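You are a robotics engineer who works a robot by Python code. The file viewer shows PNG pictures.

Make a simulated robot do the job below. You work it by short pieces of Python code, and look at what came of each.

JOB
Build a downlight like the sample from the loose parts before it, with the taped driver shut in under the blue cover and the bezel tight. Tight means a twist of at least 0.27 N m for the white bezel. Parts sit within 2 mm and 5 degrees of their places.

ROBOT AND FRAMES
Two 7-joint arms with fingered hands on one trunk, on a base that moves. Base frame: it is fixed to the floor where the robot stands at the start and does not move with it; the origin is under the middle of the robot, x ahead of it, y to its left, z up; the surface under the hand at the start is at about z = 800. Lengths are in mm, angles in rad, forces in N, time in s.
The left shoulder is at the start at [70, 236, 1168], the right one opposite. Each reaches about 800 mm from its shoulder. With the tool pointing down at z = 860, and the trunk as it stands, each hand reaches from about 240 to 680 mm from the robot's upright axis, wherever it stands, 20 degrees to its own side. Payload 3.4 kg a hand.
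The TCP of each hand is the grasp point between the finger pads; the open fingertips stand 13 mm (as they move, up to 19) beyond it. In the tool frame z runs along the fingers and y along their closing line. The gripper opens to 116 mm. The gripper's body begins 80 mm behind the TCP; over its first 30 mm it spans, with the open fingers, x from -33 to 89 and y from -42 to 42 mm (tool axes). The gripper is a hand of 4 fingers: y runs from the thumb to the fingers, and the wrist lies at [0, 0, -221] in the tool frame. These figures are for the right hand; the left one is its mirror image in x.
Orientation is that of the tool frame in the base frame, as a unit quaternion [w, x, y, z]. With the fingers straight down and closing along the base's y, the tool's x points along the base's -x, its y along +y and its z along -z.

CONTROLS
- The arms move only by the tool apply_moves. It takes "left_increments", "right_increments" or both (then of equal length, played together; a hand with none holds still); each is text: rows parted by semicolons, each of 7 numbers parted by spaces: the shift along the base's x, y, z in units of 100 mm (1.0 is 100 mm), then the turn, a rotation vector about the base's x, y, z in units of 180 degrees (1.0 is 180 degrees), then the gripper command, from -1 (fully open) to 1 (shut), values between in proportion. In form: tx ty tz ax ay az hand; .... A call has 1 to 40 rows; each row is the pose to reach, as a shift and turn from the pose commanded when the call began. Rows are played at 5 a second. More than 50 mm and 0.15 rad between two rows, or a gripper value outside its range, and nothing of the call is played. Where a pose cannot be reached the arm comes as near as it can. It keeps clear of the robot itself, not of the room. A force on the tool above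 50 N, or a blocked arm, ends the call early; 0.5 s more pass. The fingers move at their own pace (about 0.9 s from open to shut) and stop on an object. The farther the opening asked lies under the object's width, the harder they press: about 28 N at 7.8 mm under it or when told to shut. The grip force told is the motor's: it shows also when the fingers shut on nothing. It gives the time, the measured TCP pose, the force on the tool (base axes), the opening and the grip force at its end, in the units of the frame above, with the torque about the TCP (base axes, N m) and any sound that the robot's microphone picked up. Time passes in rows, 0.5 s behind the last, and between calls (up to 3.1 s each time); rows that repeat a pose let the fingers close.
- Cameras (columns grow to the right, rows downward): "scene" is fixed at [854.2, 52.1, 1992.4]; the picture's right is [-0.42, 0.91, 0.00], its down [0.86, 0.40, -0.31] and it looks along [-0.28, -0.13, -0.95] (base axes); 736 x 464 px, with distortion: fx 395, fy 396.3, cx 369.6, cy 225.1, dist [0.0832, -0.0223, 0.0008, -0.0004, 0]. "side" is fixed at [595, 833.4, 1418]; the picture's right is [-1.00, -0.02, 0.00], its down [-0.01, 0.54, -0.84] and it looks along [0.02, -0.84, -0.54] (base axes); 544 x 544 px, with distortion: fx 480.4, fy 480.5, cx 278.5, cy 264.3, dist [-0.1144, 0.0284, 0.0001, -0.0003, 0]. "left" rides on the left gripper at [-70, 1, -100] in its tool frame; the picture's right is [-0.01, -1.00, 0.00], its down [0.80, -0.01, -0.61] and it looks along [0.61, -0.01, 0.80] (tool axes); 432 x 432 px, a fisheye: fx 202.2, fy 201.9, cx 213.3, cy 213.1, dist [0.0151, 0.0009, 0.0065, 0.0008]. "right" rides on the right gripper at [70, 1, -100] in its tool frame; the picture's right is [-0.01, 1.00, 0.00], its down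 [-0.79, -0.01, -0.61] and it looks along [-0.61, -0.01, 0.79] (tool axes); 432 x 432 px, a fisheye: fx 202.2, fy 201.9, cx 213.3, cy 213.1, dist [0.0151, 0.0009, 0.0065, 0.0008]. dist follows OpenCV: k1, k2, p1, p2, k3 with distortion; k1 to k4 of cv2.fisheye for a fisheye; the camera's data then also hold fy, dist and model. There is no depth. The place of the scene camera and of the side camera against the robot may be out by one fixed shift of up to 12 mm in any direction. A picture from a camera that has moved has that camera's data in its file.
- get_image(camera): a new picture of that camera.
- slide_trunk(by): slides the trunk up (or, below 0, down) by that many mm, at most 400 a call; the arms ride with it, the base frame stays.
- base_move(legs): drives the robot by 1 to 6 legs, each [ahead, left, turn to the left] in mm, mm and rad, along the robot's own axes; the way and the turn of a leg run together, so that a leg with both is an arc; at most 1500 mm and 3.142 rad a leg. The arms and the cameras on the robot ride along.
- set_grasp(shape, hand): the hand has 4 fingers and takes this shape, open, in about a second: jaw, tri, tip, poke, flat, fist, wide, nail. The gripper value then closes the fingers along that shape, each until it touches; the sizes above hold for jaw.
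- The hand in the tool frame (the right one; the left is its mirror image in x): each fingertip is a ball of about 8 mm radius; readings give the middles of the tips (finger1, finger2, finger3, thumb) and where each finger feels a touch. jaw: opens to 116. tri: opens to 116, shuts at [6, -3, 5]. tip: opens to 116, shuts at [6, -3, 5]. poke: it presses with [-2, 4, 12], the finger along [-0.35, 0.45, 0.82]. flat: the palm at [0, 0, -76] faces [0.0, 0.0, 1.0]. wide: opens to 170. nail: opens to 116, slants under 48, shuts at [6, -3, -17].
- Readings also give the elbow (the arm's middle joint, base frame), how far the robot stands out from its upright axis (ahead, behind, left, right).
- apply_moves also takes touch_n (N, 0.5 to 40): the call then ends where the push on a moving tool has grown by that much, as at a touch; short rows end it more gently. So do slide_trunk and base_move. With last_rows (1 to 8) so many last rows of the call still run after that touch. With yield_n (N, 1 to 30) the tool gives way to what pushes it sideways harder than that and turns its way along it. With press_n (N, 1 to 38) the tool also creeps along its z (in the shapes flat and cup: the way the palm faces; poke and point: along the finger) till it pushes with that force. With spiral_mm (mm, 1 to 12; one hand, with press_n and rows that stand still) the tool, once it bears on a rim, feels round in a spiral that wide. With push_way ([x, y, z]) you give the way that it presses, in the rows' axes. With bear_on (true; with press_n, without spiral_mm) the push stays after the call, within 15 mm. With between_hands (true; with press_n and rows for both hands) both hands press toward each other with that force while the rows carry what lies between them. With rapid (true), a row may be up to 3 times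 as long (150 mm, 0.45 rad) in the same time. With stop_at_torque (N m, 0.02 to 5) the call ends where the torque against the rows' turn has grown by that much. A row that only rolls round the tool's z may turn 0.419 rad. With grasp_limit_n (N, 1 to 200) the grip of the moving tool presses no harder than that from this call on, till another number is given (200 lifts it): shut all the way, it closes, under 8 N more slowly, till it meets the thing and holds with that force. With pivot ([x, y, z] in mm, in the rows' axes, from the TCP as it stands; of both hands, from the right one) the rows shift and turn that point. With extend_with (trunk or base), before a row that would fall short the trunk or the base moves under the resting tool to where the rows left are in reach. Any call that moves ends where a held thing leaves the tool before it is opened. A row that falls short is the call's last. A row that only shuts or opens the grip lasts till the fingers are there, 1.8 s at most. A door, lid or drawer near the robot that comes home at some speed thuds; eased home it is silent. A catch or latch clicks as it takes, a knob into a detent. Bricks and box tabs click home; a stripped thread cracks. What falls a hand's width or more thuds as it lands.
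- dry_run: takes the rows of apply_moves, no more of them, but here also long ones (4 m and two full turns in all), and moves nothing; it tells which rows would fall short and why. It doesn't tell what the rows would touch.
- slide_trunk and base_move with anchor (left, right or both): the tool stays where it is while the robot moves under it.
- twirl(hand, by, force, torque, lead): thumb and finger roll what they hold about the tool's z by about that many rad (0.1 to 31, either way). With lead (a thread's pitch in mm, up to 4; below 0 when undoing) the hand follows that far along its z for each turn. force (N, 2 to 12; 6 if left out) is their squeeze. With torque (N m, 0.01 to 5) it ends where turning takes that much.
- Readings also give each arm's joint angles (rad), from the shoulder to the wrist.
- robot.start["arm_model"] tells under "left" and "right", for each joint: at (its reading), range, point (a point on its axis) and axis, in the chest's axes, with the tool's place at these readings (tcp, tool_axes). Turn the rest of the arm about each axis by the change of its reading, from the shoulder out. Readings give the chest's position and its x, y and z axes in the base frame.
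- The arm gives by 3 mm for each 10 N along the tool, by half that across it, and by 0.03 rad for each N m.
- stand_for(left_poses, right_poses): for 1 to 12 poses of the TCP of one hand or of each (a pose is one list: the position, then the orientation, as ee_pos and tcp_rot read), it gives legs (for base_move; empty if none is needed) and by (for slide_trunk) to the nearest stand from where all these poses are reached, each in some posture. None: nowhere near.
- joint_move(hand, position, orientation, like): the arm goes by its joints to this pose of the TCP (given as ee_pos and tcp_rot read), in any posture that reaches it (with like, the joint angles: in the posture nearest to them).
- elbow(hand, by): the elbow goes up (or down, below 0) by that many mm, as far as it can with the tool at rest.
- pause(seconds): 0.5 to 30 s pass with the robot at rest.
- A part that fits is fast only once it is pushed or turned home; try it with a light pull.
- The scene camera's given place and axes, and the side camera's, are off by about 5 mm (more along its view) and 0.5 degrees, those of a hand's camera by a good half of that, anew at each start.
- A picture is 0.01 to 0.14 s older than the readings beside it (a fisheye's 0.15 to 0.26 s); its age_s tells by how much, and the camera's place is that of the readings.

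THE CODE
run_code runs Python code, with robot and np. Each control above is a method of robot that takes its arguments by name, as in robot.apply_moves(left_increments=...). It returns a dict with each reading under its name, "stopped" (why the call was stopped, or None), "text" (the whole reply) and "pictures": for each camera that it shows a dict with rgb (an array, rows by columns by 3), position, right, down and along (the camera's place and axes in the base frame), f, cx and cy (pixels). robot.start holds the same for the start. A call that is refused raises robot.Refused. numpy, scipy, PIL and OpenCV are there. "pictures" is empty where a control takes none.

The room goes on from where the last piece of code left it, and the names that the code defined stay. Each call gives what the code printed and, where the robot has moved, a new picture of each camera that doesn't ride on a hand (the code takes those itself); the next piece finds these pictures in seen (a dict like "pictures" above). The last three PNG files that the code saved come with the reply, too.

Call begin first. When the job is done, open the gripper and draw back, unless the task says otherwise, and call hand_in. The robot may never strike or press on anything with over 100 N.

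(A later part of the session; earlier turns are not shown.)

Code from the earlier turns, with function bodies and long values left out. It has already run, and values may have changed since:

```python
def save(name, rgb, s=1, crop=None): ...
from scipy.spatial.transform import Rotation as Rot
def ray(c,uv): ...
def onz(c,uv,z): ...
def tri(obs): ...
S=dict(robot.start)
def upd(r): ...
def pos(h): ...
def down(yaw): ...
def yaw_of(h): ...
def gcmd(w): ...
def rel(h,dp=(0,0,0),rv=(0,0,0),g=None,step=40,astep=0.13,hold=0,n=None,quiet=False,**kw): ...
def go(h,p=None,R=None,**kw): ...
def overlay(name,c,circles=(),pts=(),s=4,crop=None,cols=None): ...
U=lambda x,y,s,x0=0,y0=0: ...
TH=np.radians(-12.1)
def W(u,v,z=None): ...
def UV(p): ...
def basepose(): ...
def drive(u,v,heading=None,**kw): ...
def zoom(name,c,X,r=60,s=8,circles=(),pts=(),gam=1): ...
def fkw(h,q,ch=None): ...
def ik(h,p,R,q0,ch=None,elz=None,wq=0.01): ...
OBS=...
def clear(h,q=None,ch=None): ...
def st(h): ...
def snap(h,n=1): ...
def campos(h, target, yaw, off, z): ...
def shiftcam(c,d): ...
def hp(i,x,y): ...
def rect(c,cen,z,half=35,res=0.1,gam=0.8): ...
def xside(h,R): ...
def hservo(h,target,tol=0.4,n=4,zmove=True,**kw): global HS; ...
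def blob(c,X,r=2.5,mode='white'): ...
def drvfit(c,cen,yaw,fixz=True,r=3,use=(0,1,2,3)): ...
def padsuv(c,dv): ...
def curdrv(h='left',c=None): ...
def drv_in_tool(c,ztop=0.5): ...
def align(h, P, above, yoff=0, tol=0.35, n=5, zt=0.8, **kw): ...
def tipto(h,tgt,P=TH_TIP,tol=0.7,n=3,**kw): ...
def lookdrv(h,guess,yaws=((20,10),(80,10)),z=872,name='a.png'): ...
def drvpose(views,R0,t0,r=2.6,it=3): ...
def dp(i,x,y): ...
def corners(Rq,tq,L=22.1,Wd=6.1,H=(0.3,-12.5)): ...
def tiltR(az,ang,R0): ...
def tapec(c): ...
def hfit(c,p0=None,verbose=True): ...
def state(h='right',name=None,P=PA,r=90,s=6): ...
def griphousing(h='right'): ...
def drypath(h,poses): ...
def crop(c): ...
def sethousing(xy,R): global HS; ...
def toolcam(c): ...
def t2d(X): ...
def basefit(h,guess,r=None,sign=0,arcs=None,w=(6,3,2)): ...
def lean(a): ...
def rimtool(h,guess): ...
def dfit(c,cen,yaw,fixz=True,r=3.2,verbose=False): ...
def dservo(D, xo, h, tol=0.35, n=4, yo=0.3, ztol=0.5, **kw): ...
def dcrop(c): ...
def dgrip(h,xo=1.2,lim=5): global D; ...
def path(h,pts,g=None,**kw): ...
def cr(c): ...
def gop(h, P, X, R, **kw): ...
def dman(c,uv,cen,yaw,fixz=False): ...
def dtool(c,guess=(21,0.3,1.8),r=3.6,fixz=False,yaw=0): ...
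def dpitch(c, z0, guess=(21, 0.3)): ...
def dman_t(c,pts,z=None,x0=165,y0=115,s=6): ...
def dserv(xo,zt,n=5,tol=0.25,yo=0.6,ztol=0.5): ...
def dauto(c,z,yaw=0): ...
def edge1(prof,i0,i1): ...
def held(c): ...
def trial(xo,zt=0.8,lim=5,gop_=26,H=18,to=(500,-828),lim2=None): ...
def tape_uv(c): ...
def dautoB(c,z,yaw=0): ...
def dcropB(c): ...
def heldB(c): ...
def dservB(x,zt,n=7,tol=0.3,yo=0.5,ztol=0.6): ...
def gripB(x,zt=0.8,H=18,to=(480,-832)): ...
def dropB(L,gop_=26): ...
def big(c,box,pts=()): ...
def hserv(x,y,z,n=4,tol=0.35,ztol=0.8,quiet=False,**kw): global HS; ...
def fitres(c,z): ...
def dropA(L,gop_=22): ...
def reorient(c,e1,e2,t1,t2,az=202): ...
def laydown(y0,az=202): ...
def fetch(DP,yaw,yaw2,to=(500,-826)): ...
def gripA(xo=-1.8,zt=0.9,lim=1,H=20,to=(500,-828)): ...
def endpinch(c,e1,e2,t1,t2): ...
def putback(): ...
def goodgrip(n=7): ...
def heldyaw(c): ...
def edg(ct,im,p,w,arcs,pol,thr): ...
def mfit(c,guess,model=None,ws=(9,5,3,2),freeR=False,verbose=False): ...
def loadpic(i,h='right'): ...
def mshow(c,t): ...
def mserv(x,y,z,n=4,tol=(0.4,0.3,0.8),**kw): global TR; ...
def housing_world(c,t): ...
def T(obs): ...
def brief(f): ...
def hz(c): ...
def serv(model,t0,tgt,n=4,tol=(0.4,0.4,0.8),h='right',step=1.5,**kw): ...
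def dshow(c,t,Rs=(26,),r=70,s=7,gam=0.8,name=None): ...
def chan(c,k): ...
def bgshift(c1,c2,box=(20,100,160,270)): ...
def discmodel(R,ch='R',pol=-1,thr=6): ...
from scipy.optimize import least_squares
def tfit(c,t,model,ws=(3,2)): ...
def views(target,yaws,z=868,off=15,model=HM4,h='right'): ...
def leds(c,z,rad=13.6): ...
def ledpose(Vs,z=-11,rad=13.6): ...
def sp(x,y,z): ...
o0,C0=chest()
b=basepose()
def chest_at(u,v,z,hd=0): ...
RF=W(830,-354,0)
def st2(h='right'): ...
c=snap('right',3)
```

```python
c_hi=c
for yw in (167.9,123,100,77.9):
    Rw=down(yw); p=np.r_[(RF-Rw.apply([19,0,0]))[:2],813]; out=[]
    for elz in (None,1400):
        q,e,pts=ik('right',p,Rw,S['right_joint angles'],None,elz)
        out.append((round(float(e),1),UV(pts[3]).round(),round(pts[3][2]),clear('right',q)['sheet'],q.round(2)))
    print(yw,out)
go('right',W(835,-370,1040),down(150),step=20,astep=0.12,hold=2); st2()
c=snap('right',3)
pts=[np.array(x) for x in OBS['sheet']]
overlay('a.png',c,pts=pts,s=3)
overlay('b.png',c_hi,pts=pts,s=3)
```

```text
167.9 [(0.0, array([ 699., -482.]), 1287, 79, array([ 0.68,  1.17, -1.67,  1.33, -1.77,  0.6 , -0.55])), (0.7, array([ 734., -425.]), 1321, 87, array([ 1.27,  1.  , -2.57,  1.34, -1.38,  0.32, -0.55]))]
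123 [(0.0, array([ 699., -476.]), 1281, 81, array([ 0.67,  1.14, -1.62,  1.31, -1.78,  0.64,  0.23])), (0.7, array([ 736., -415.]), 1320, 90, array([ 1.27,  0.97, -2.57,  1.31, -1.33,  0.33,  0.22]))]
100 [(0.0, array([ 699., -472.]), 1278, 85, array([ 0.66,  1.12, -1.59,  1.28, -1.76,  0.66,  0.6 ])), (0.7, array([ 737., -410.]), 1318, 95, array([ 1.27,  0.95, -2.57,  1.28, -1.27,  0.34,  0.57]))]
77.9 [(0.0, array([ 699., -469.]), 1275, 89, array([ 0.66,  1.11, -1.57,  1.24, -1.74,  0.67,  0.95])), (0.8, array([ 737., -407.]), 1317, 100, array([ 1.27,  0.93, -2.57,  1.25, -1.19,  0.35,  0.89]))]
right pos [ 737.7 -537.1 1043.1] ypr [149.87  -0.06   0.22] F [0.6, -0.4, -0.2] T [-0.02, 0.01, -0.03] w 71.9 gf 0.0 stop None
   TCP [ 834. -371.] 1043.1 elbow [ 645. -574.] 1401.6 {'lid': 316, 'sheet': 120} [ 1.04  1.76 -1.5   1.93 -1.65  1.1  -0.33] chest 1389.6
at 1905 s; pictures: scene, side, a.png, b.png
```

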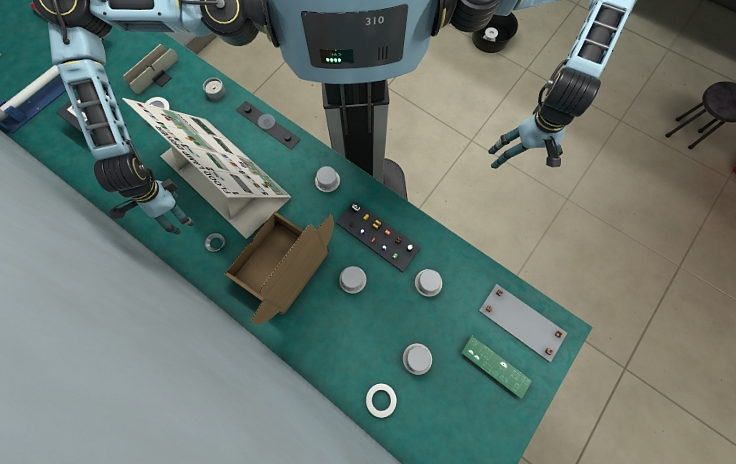

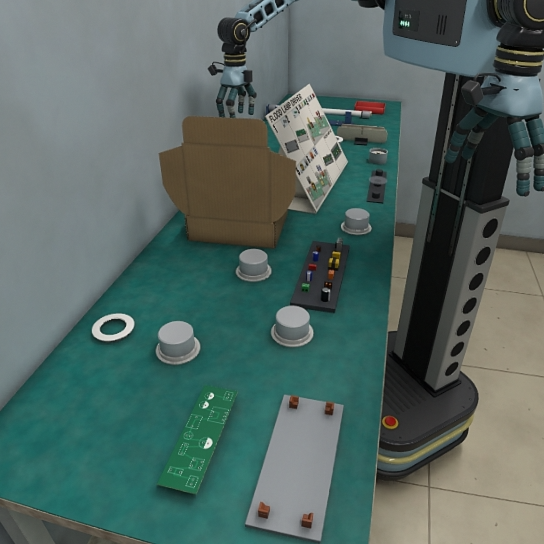

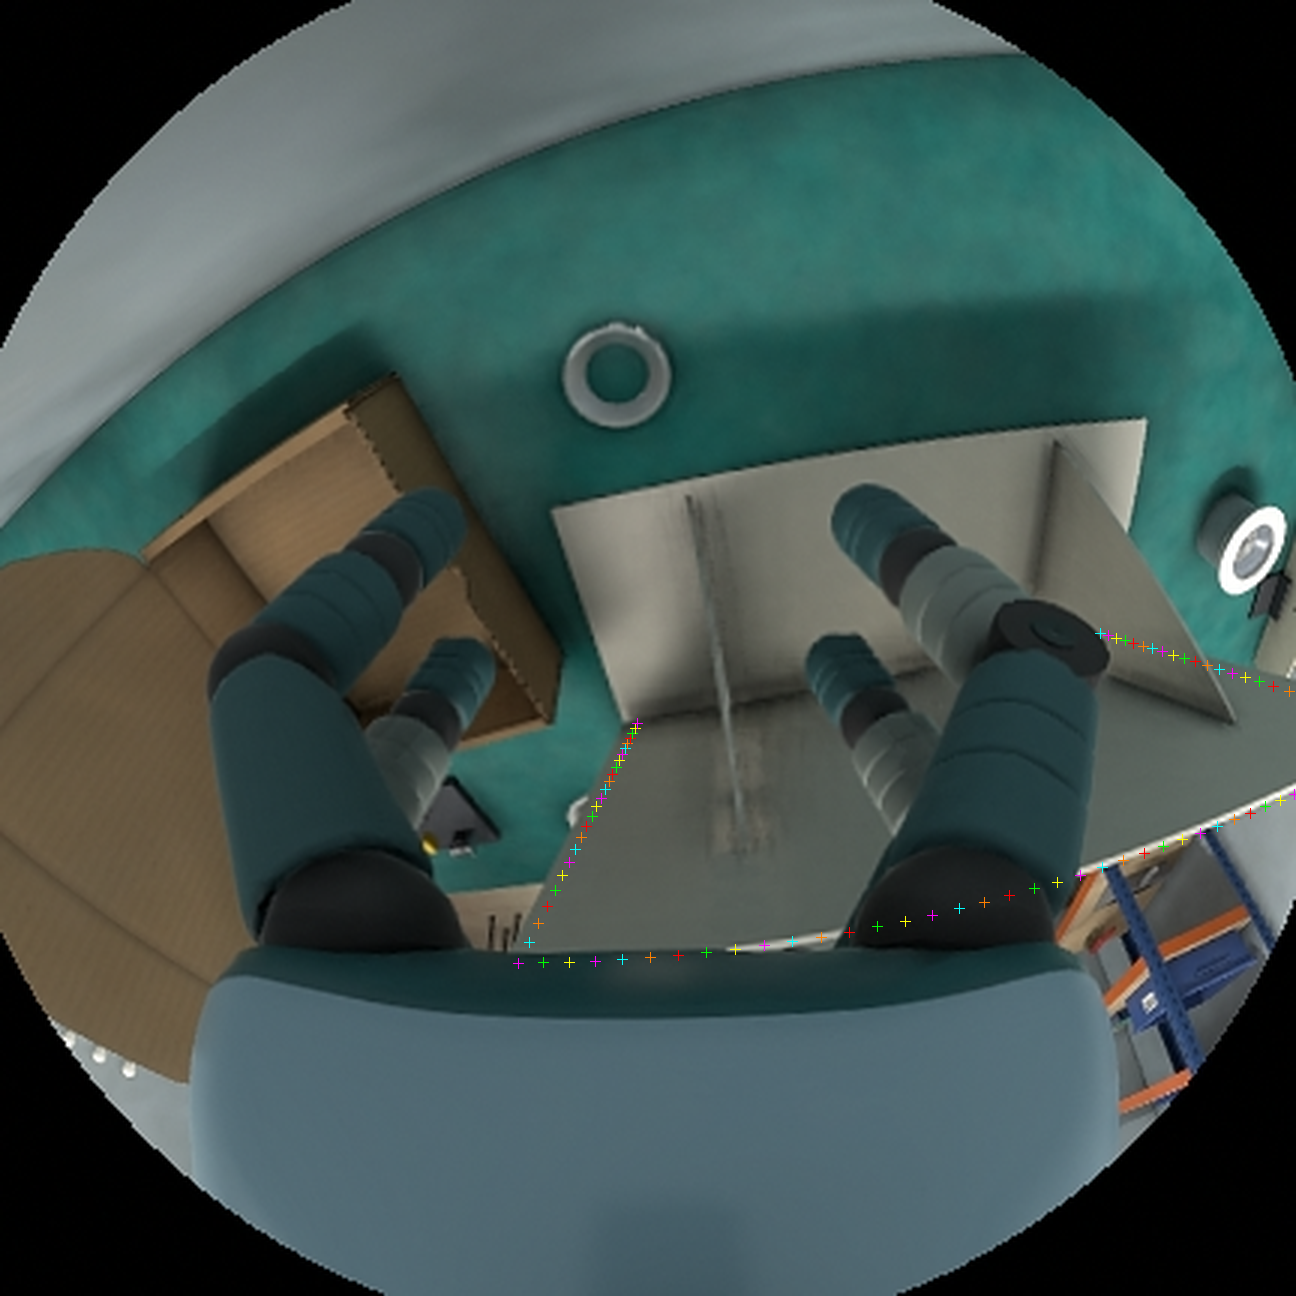

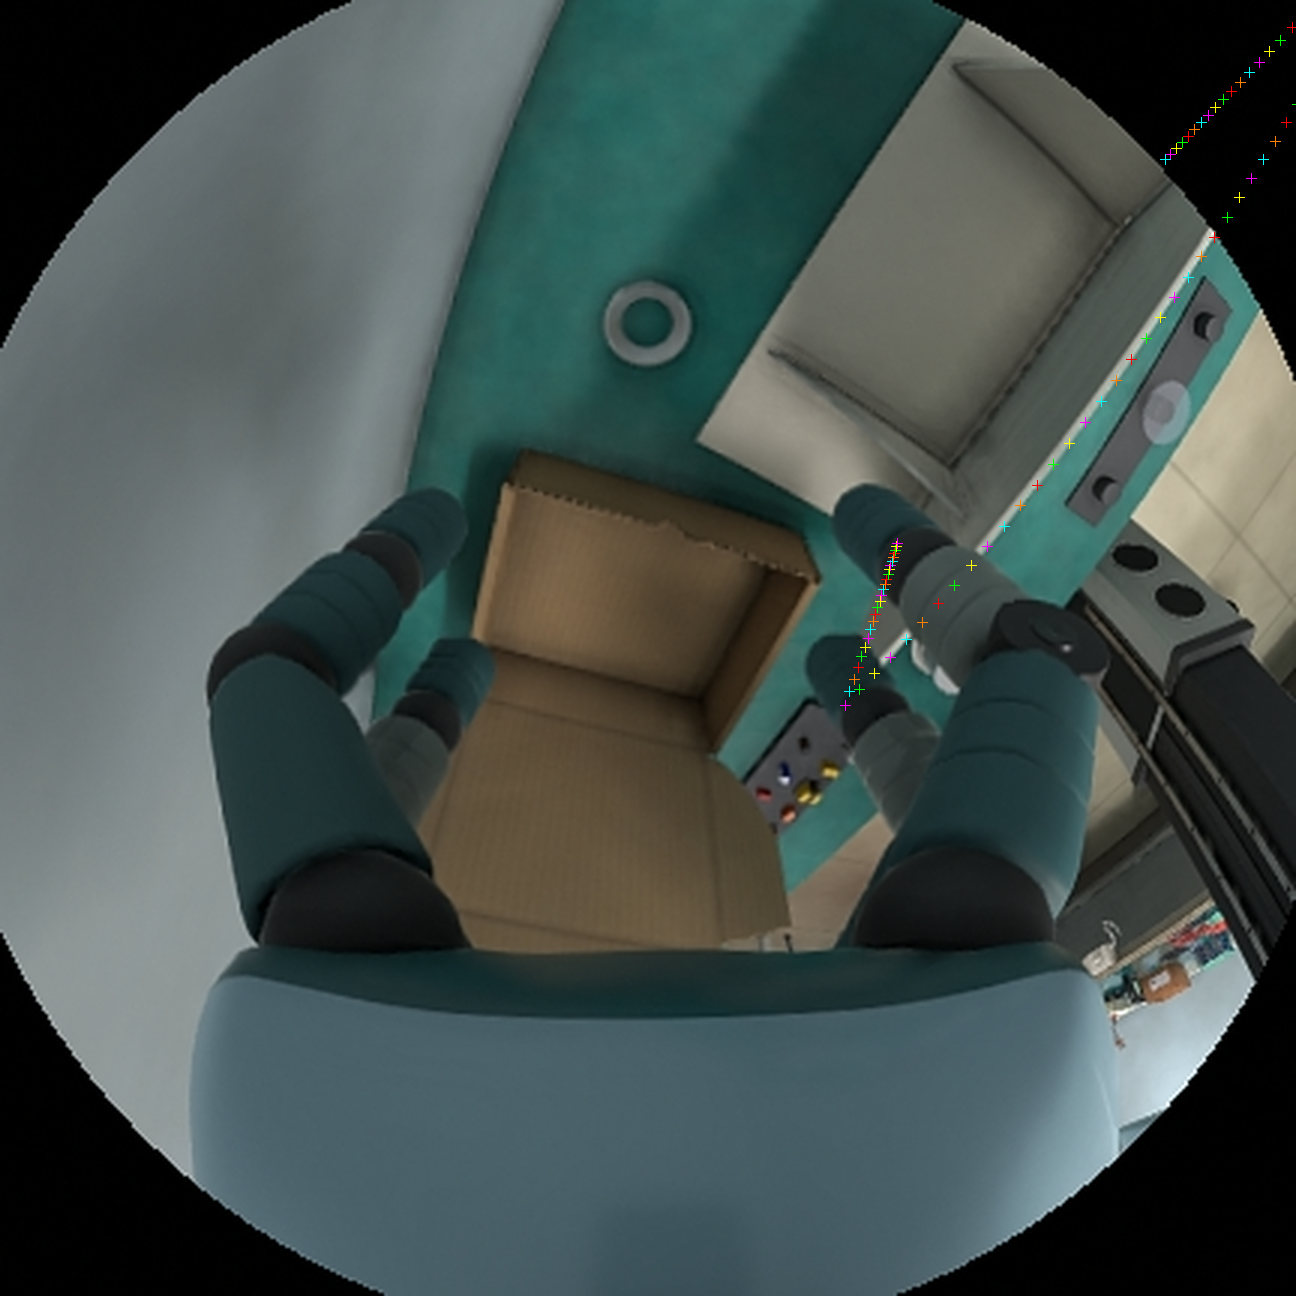

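```python
for k,(a_,b_) in dict(refl=((617,376),(647,323)),boxtop=((345,407),(506,485)),boxbot=((395,373),(525,450)),boxtop2=((550,722),(820,580)),stand=((552,510),(697,440)),foot=((688,495),(770,351)),suptop=((742,820),(965,510))).items():
    X,e=tri([(c,U(*a_,3)),(c_hi,U(*b_,3))]); print(k,UV(X),X[2].round(1),np.round(e,1).tolist())
for cc,uv in((c,(617,376)),(c_hi,(647,323))): print(UV(np.ravel(onz(cc,U(*uv,3),808))))
RF=np.ravel(onz(c,U(617,376,3),808))
R120=down(120)
p=np.r_[(RF-R120.apply([10,0,0]))[:2],0]
for z in (980,920):
    go('right',p+[0,0,z],R120,step=15,astep=0.12,hold=1,quiet=True); st2()
c=snap('right',4); zoom('a.png',c,RF,r=50,s=9,gam=0.8); save('b.png',c['rgb'],2)
```

```text
refl [ 832.25 -353.48] 798.0 [[0.4, -0.1], [-0.1, 0.3]]
boxtop [ 882.89 -235.09] 873.8 [[0.5, 0.0], [-0.3, 0.2]]
boxbot [ 883.03 -230.49] 794.3 [[0.5, 0.0], [-0.3, 0.2]]
boxtop2 [ 652.83 -244.67] 864.9 [[0.3, -0.1], [-0.2, 0.2]]
stand [ 765.5  -286.44] 799.0 [[0.3, -0.1], [-0.2, 0.2]]
foot [ 741.93 -368.78] 785.0 [[0.2, -0.1], [-0.1, 0.2]]
suptop [ 666.45 -361.64] 979.6 [[0.1, -0.0], [-0.0, 0.1]]
[ 834.13 -353.93]
[ 832.81 -355.33]
   TCP [ 828. -348.] 978.5 elbow [ 677. -546.] 1374.1 {'lid': 291, 'sheet': 110} [ 0.95  1.58 -1.57  1.84 -1.74  0.98  0.3 ] chest 1389.6
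   TCP [ 825. -346.] 919.7 elbow [ 694. -522.] 1351.3 {'lid': 291, 'sheet': 108} [ 0.86  1.44 -1.63  1.68 -1.8   0.82  0.34] chest 1395.8
a.png origin 164 85 scale 9
at 1908 s; pictures: scene, side, a.png, b.png
```

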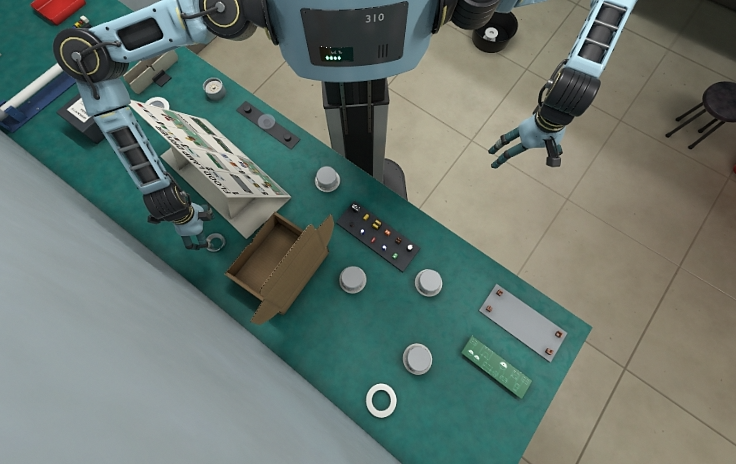

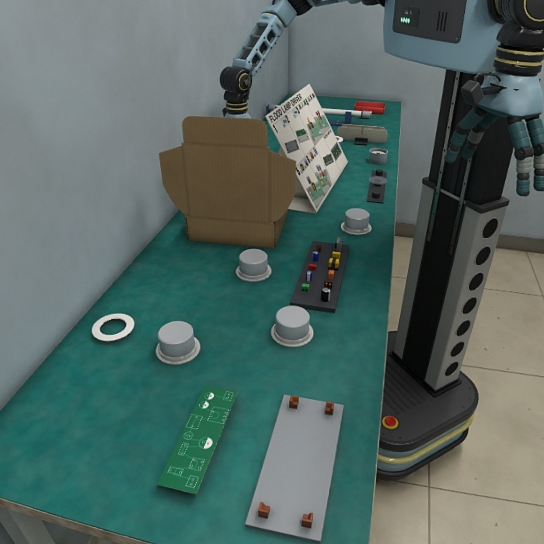

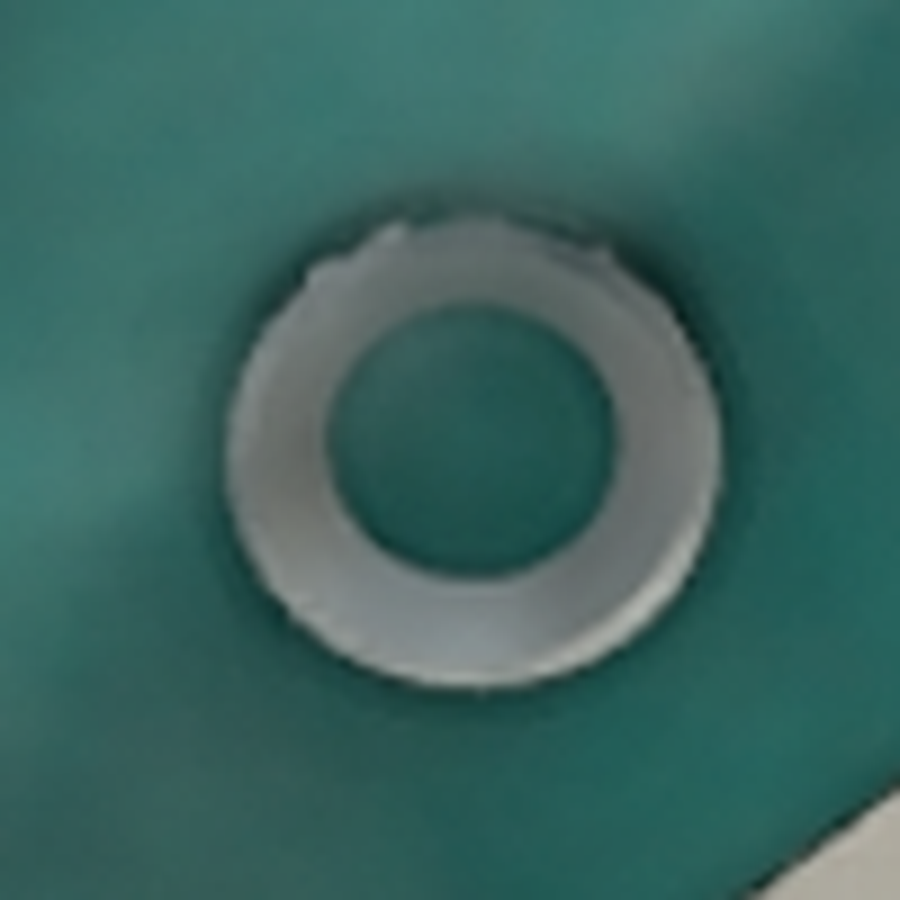

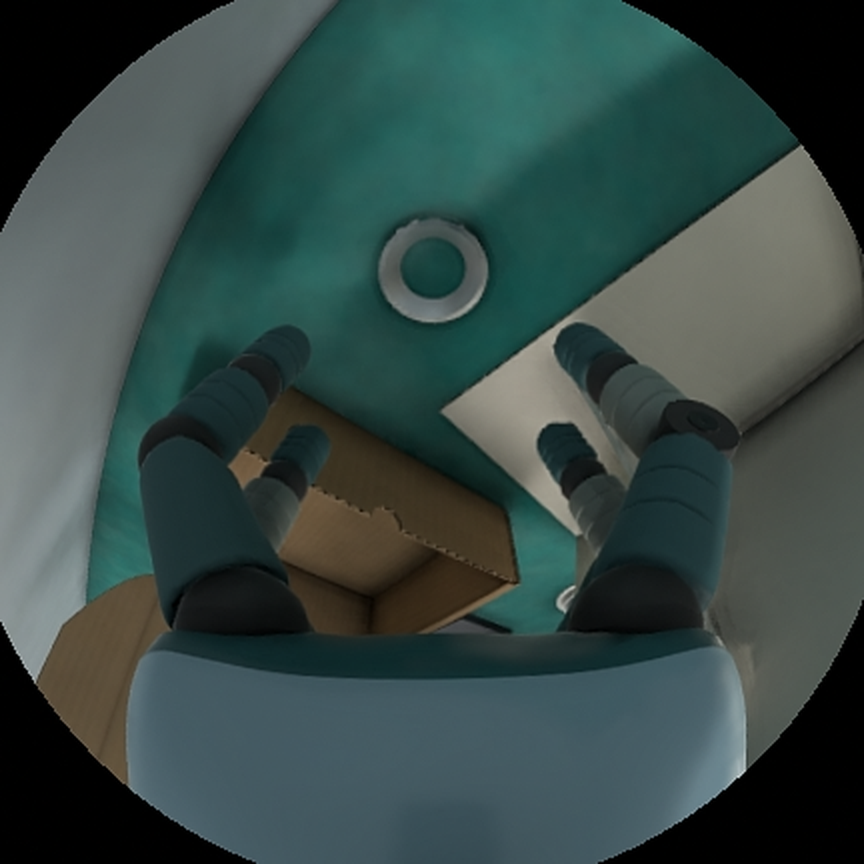

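```python
R130=down(130); cA=c
p=np.r_[(RF-R130.apply([17.5,0.6,0]))[:2],0]
go('right',p+[0,0,880],R130,step=10,astep=0.1,hold=2,quiet=True); st2(); cB=snap('right',4)
go('right',p+[0,0,845],R130,step=8,astep=0.1,hold=2,quiet=True); st2(); cC=snap('right',4)
def rfit(c,t,ch,pol,R,arcs,zfix):
    ct=toolcam(c); p=t2d(np.array(t,float)); o=np.array(ct['position']); p=np.r_[p[:2],-zfix,R]
    for w in (7,4,2):
        d=ray(ct,edg(ct,chan(ct,ch),p,w,arcs,pol,3)); X=(o+d*((p[2]-o[2])/d[:,2])[:,None])[:,:2]
        r=least_squares(lambda x:np.linalg.norm(X-x[:2],axis=1)-x[2],p[[0,1,3]],loss='cauchy',f_scale=0.3); p[[0,1,3]]=r.x
    return np.array([-p[0],p[1],zfix,p[3]]),np.median(abs(r.fun)).round(2),len(d)
for cc in (cA,cB,cC):
    t=cc['tR'].inv().apply(RF-cc['tp']); zt=cc['tp'][2]
    print('inner z800',rfit(cc,t,'C',-1,17.5,[(0,360)],zt-800.5))
    for z in (808,811): print('  outer',z,rfit(cc,t,'C',1,28.5,[(-125,125)],zt-z))
zoom('a.png',cC,RF,r=60,s=8,gam=0.8)
```

```text
TCP [ 821. -344.] 880.5 elbow [ 699. -507.] 1331.3 {'lid': 289, 'sheet': 106} [ 0.8   1.34 -1.66  1.56 -1.8   0.74  0.15] chest 1395.8
   TCP [ 820. -341.] 845.7 elbow [ 700. -491.] 1304.7 {'lid': 291, 'sheet': 97} [ 0.75  1.23 -1.67  1.43 -1.78  0.68  0.13] chest 1395.8
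inner z800 (array([ 10.32,   1.44, 119.2 ,  17.3 ]), np.float64(0.11), 144)
  outer 808 (array([  9.54,   1.53, 111.7 ,  29.9 ]), np.float64(0.11), 100)
  outer 811 (array([ 10.37,   1.5 , 108.7 ,  29.47]), np.float64(0.12), 100)
inner z800 (array([14.12,  2.78, 80.  , 17.59]), np.float64(0.09), 144)
  outer 808 (array([13.37,  2.93, 72.5 , 30.13]), np.float64(0.1), 100)
  outer 811 (array([14.32,  2.86, 69.5 , 29.61]), np.float64(0.1), 100)
inner z800 (array([17.33,  3.65, 45.2 , 17.57]), np.float64(0.08), 144)
  outer 808 (array([16.41,  3.7 , 37.7 , 30.01]), np.float64(0.09), 100)
  outer 811 (array([17.53,  3.6 , 34.7 , 29.37]), np.float64(0.09), 100)
a.png origin 157 91 scale 8
at 1911 s; pictures: scene, side, a.png
```

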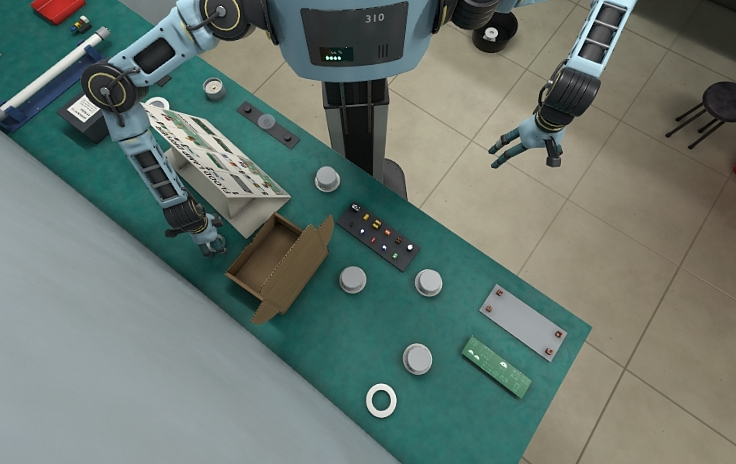

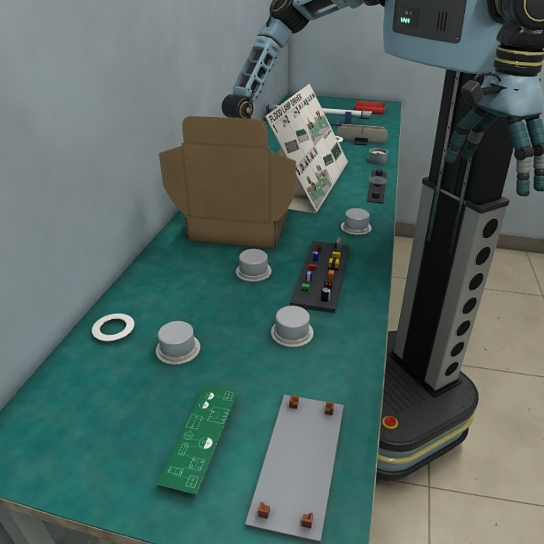

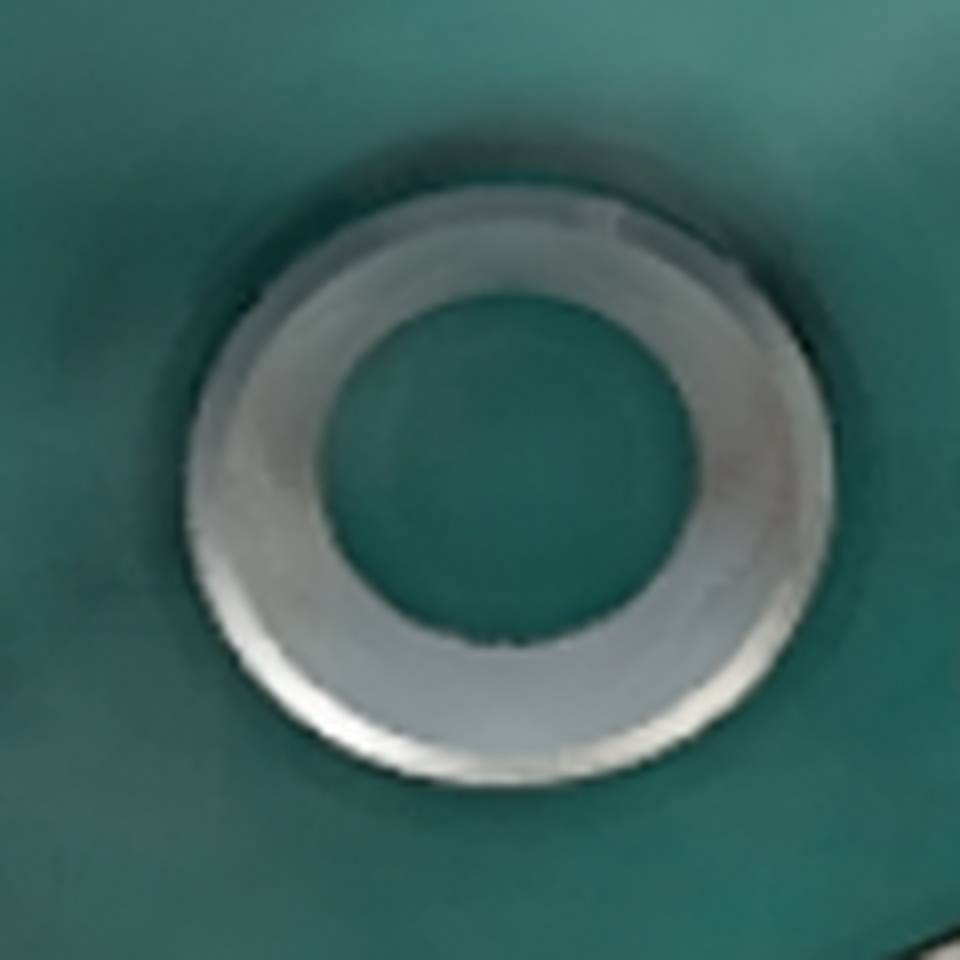

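```python
RM=[{'dz':0,'R':29.45,'arcs':[(112,248),(-45,45)],'ch':'C','pol':1,'thr':3},{'dz':-10.3,'R':17.55,'arcs':[(0,360)],'ch':'C','pol':-1,'thr':3}]
c,t=serv(RM,[17.4,3.6,35],(18,0.6,16),n=2,tol=(0.8,0.8,1.5),touch_n=3); st2()
c,t=serv(RM,t,(18,0.6,4.6),n=5,tol=(0.5,0.5,0.6),touch_n=2); st2()
print(S['right_wrist_force'],S['right_fingertips'])
save('a.png',dshow(c,t,Rs=(29.45,),r=85,s=6,gam=0.8))
```

```text
in tool [17.32  3.64 35.06] z 845.7 [(-0.0, 0.09, 90), (0.0, 0.08, 144)]
  in tool [18.05  1.74 15.52] z 825.8 [(-0.11, 0.17, 87), (0.07, 0.08, 144)]
  in tool [18.31  0.67 15.02] z 826.3 [(-0.11, 0.16, 90), (0.07, 0.1, 144)]
   TCP [ 817. -345.] 826.3 elbow [ 700. -482.] 1296.1 {'lid': 296, 'sheet': 89} [ 0.72  1.18 -1.67  1.36 -1.77  0.64  0.12] chest 1395.8
  in tool [18.29  0.68 15.07] z 826.3 [(-0.12, 0.16, 89), (0.08, 0.13, 144)]
  in tool [18.21  0.57  5.4 ] z 817.7 [(-0.13, 0.16, 90), (0.07, 0.12, 144)]
  in tool [17.08  0.21  4.62] z 815.1 [(-0.05, 0.16, 89), (0.07, 0.13, 144)]
  in tool [18.14  0.25  3.56] z 815.0 [(-0.1, 0.16, 87), (0.12, 0.12, 144)]
  in tool [18.01  1.1   3.99] z 815.8 [(-0.11, 0.16, 90), (0.1, 0.12, 144)]
  in tool [18.04  0.97  4.79] z 816.3 [(-0.11, 0.16, 90), (0.12, 0.15, 144)]
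   TCP [ 818. -344.] 816.3 elbow [ 700. -476.] 1289.5 {'lid': 299, 'sheet': 85} [ 0.7   1.15 -1.67  1.31 -1.76  0.62  0.1 ] chest 1395.8
[-0.2, -0.2, -0.7] [[18.7, 43.6, 5.8], [-19.1, 44.4, 5.0], [-19.0, -43.6, 4.7], [18.6, -43.8, 4.7]]
None origin 132 86 scale 6
at 1918 s; pictures: scene, side, a.png
```

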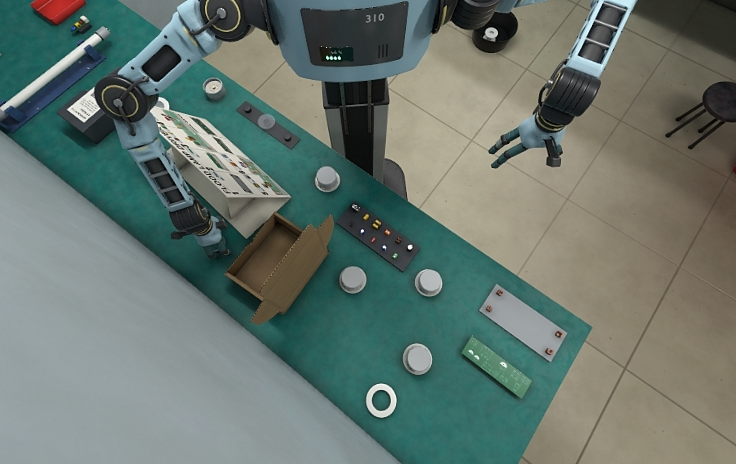

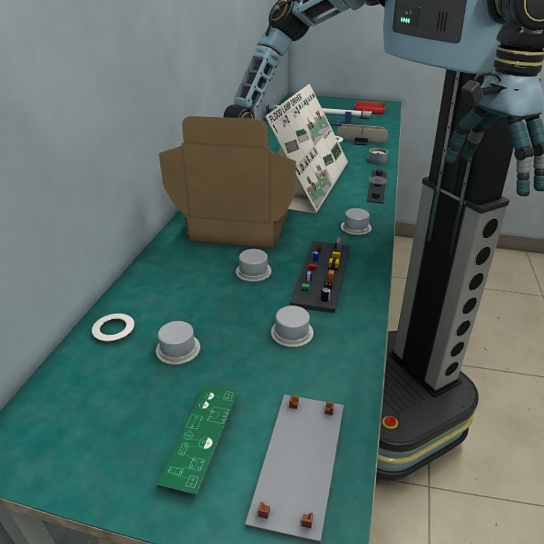

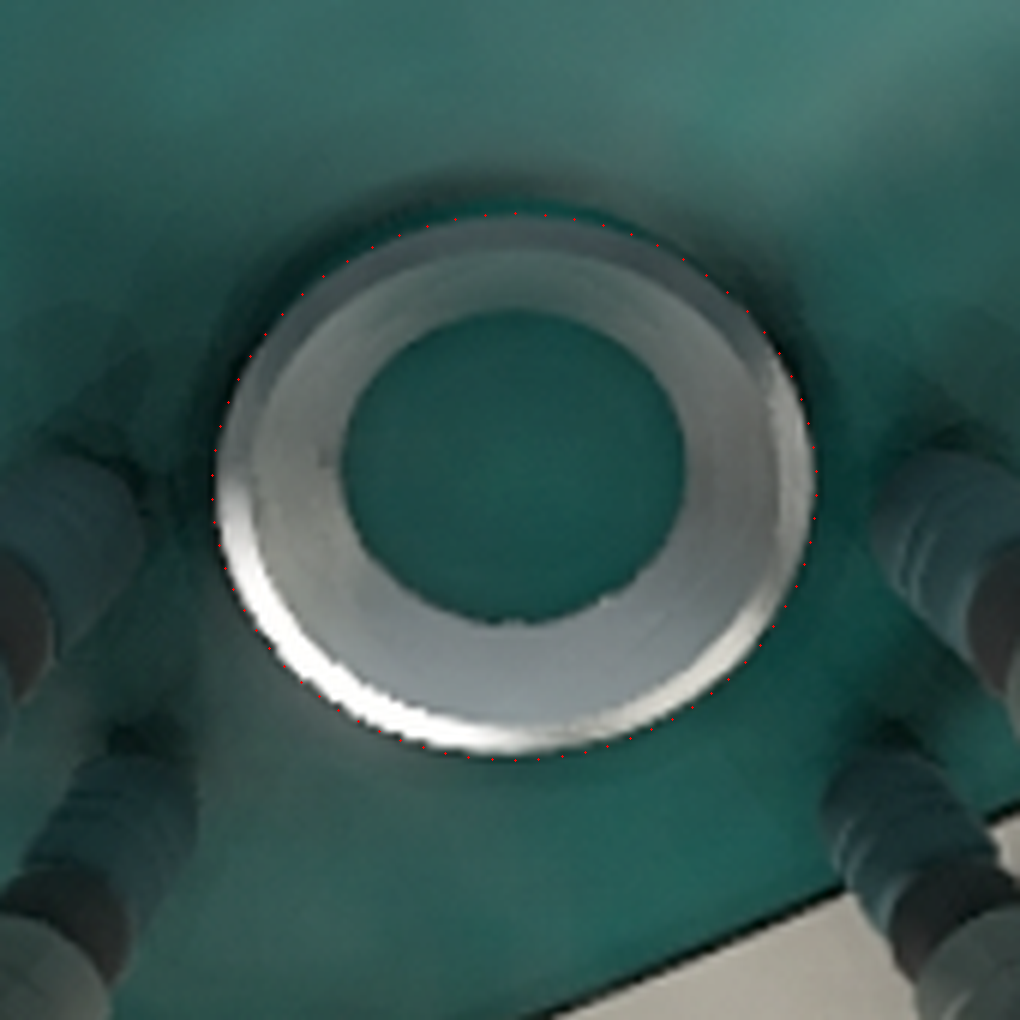

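```python
c,t=serv(RM,t,(17.8,0.6,4.0),n=4,tol=(0.5,0.55,0.5),touch_n=2)
rel('right',g=gcmd(63),hold=2,quiet=True)
r=rel('right',g=1,hold=9,grasp_limit_n=4)
print(S['right_touch'],S['right_fingertips'])
c=snap('right',3); t,q=mfit(c,t,RM); print(t,q); a=dshow(c,t,Rs=(29.45,),r=80,s=6,gam=0.8)
r=rel('right',dp=(0,0,7),step=1.5,hold=3)
print(S['right_touch'],S['right_fingertips'])
c=snap('right',3); t,q=mfit(c,t,RM); print(t,q,tfit(c,t,RM))
save('a.png',np.hstack([a,dshow(c,t,Rs=(29.45,),r=80,s=6,gam=0.8)]))
```

```text
in tool [18.02  0.97  4.83] z 816.3 [(-0.1, 0.11, 90), (0.12, 0.13, 144)]
  in tool [17.98  0.93  4.24] z 815.8 [(-0.1, 0.16, 89), (0.13, 0.14, 144)]
right pos [ 728.  -507.8  815.9] ypr [130.1   0.   -0. ] F [0.2, 0.5, -0.2] T [-0.05, 0.02, -0.01] w 34.7 gf 4.0 stop None
[[17.8, 29.2, 7.1], None, None, [20.2, -29.7, 7.6]] [[18.8, 35.5, 5.7], [-19.3, 5.7, 3.8], [-18.8, -6.7, 4.1], [18.7, -34.3, 3.8]]
[18.1   0.55  4.37] [(-0.05, 0.14, 90), (0.03, 0.08, 144)]
None origin 136 91 scale 6
right pos [ 727.4 -508.2  821.8] ypr [130.1   0.   -0. ] F [-0.8, -0.1, 0.6] T [0.01, 0.0, -0.02] w 34.3 gf 3.7 stop None
[[18.3, 29.2, 6.5], None, None, [19.5, -28.6, 7.5]] [[18.8, 35.5, 5.7], [-19.3, 5.7, 3.8], [-19.5, -5.3, 4.5], [18.7, -34.3, 3.8]]
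[17.86  0.51  5.14] [(0.0, 0.17, 88), (-0.0, 0.13, 144)] (array([17.85,  0.53,  5.19]), array([-0.1, -0.1]), np.float64(0.13))
None origin 136 91 scale 6
at 1924 s; pictures: scene, side, a.png
```

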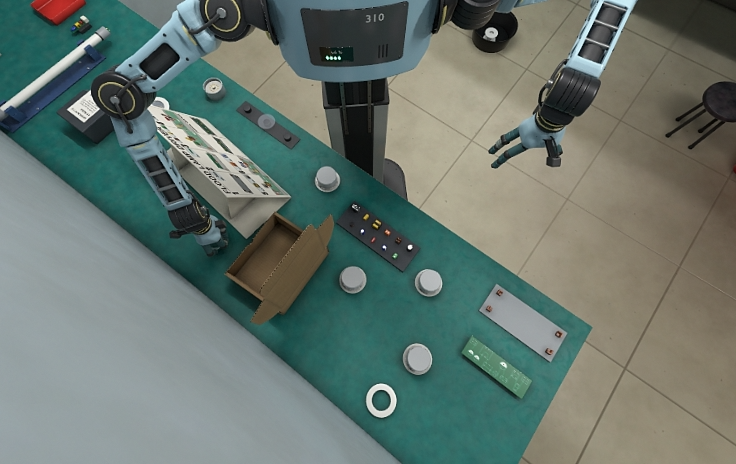

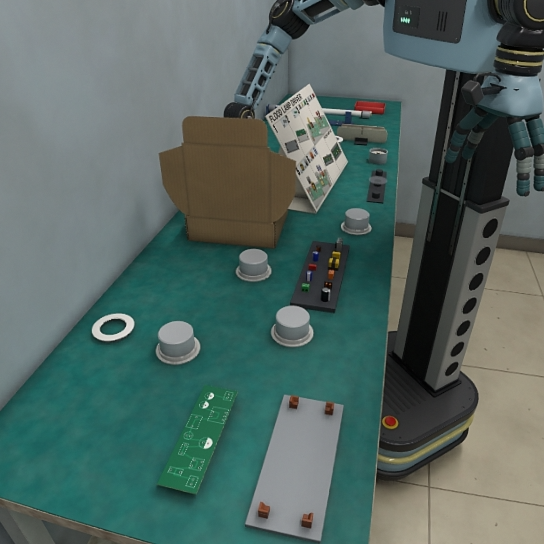

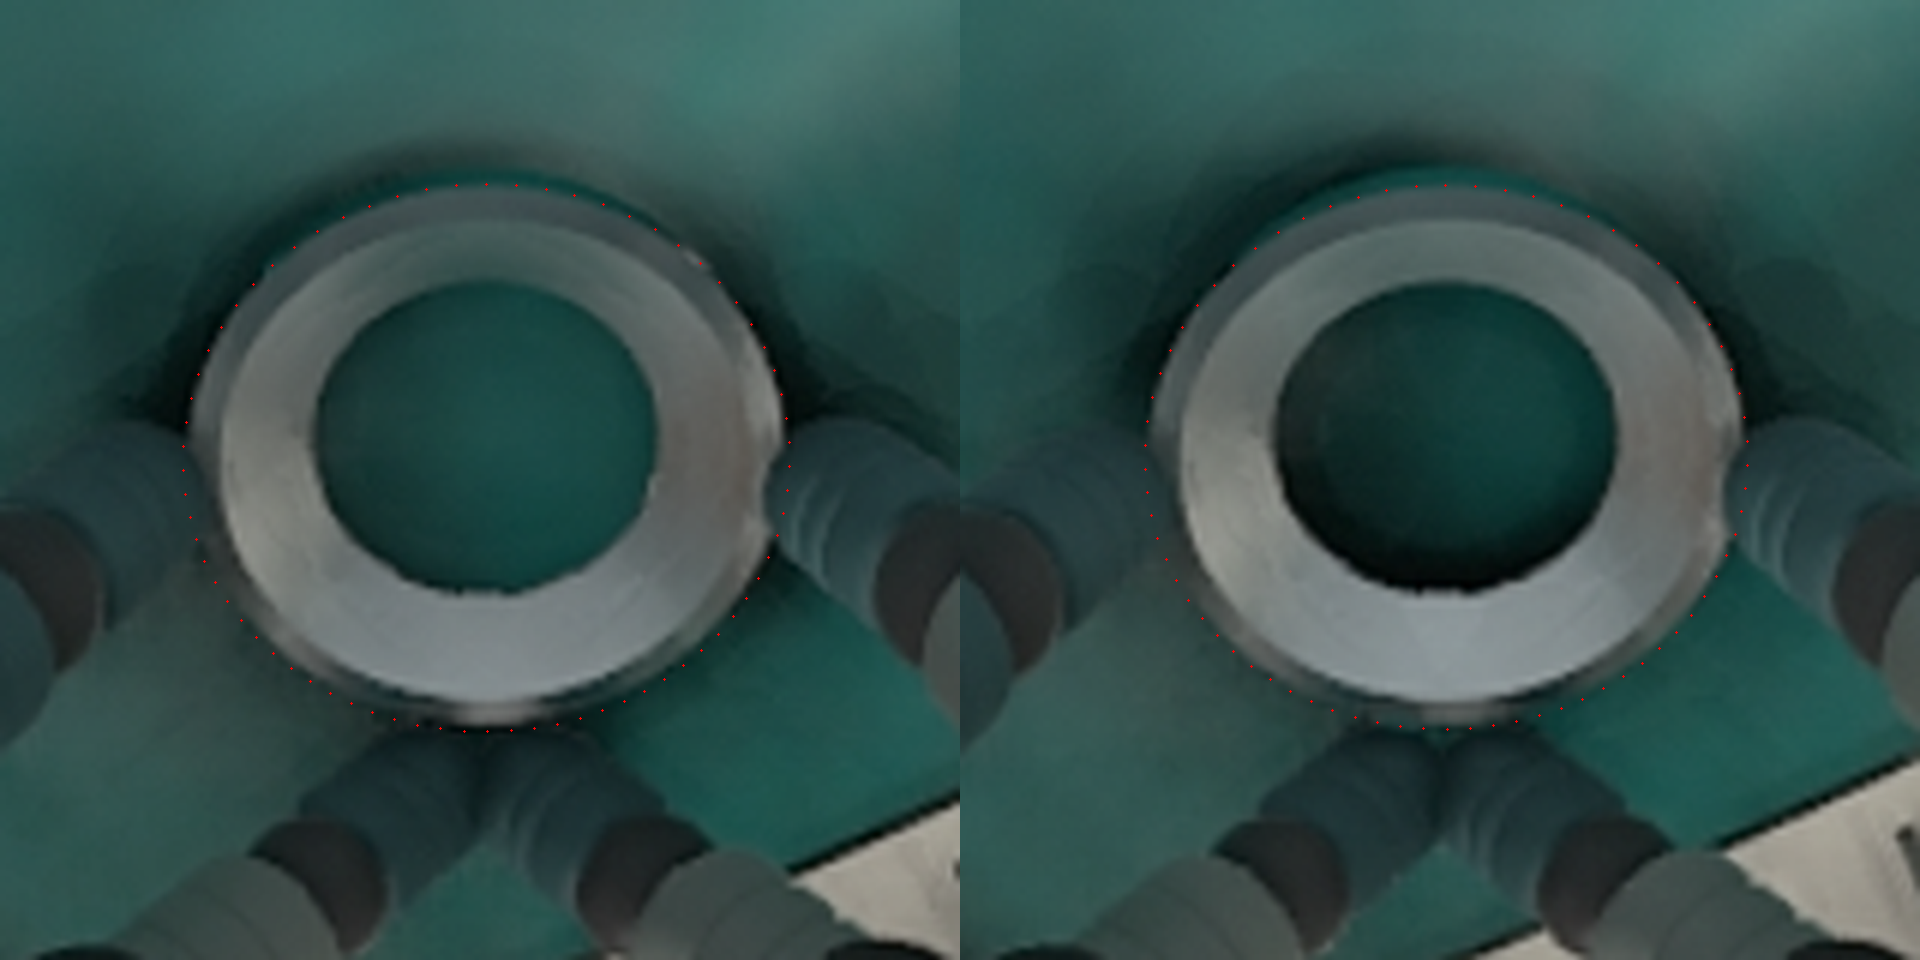

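```python
rel('right',dp=(0,0,-6),step=1.2,touch_n=2,hold=1)
rel('right',g=gcmd(68),hold=4)
c,t=serv(RM,t,(18.6,0.6,2.4),n=5,tol=(0.5,0.55,0.45),touch_n=2); print(S['right_wrist_force'])
rel('right',g=gcmd(63),hold=2,quiet=True)
r=rel('right',g=1,hold=9,grasp_limit_n=4)
print(S['right_touch'],S['right_fingertips'])
c=snap('right',3); t,q=mfit(c,t,RM); print(t,q); a=dshow(c,t,Rs=(29.45,),r=80,s=6,gam=0.8)
r=rel('right',dp=(0,0,7),step=1.5,hold=3)
print(S['right_touch'],S['right_fingertips'])
c=snap('right',3); t,q=mfit(c,t,RM); print(t,q,tfit(c,t,RM))
upd(robot.pause(seconds=12)); print(S['right_touch'])
c=snap('right',3); t,q=mfit(c,t,RM); print(t,q,tfit(c,t,RM))
save('a.png',np.hstack([a,dshow(c,t,Rs=(29.45,),r=80,s=6,gam=0.8)]))
```

```text
right pos [ 727.5 -507.6  816.2] ypr [130.1   0.   -0. ] F [-0.2, -0.3, 0.5] T [-0.01, 0.0, 0.0] w 34.2 gf 4.2 stop None
right pos [ 727.3 -507.7  816.1] ypr [130.1   0.   -0. ] F [0.3, 0.5, 0.4] T [0.01, 0.0, -0.01] w 69.0 gf 0.1 stop None
  in tool [18.12  0.42  5.69] z 816.1 [(-0.11, 0.17, 87), (0.08, 0.13, 144)]
  in tool [18.15  0.26  2.69] z 812.3 [(-0.1, 0.17, 88), (0.07, 0.12, 144)]
[0.3, -0.1, 0.2]
right pos [ 726.7 -507.4  812.4] ypr [130.1    0.1    0.05] F [-0.3, -0.5, -0.1] T [0.01, 0.01, 0.02] w 34.9 gf 3.8 stop None
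[[18.0, 29.0, 4.0], None, None, [18.6, -29.9, 5.2]] [[19.1, 35.4, 3.5], [-18.9, 5.3, 5.2], [-19.0, -6.9, 3.9], [19.0, -34.8, 3.8]]
[18.13  0.09  2.42] [(-0.06, 0.21, 90), (-0.0, 0.12, 144)]
None origin 135 93 scale 6
right pos [ 726.9 -507.9  819.9] ypr [130.1   0.   -0. ] F [0.3, 0.3, 0.1] T [0.0, 0.02, 0.04] w 35.0 gf 4.3 stop None
[[17.5, 29.0, 5.2], None, None, [18.9, -29.8, 5.0]] [[19.6, 34.7, 5.3], [-18.9, 5.3, 5.2], [-19.0, -6.9, 3.9], [19.0, -34.8, 3.8]]
[17.98  0.06  3.18] [(0.0, 0.16, 90), (0.0, 0.18, 143)] (array([17.96, -0.02,  3.25]), array([ 0.5, -0.1]), np.float64(0.161))
[[17.6, 28.4, 5.8], None, None, [18.3, -29.0, 5.1]]
[17.98  0.04  3.18] [(-0.0, 0.17, 90), (0.03, 0.18, 144)] (array([17.98, -0.05,  3.16]), array([ 0.6, -0.1]), np.float64(0.148))
None origin 135 92 scale 6
at 1947 s; pictures: scene, side, a.png
```

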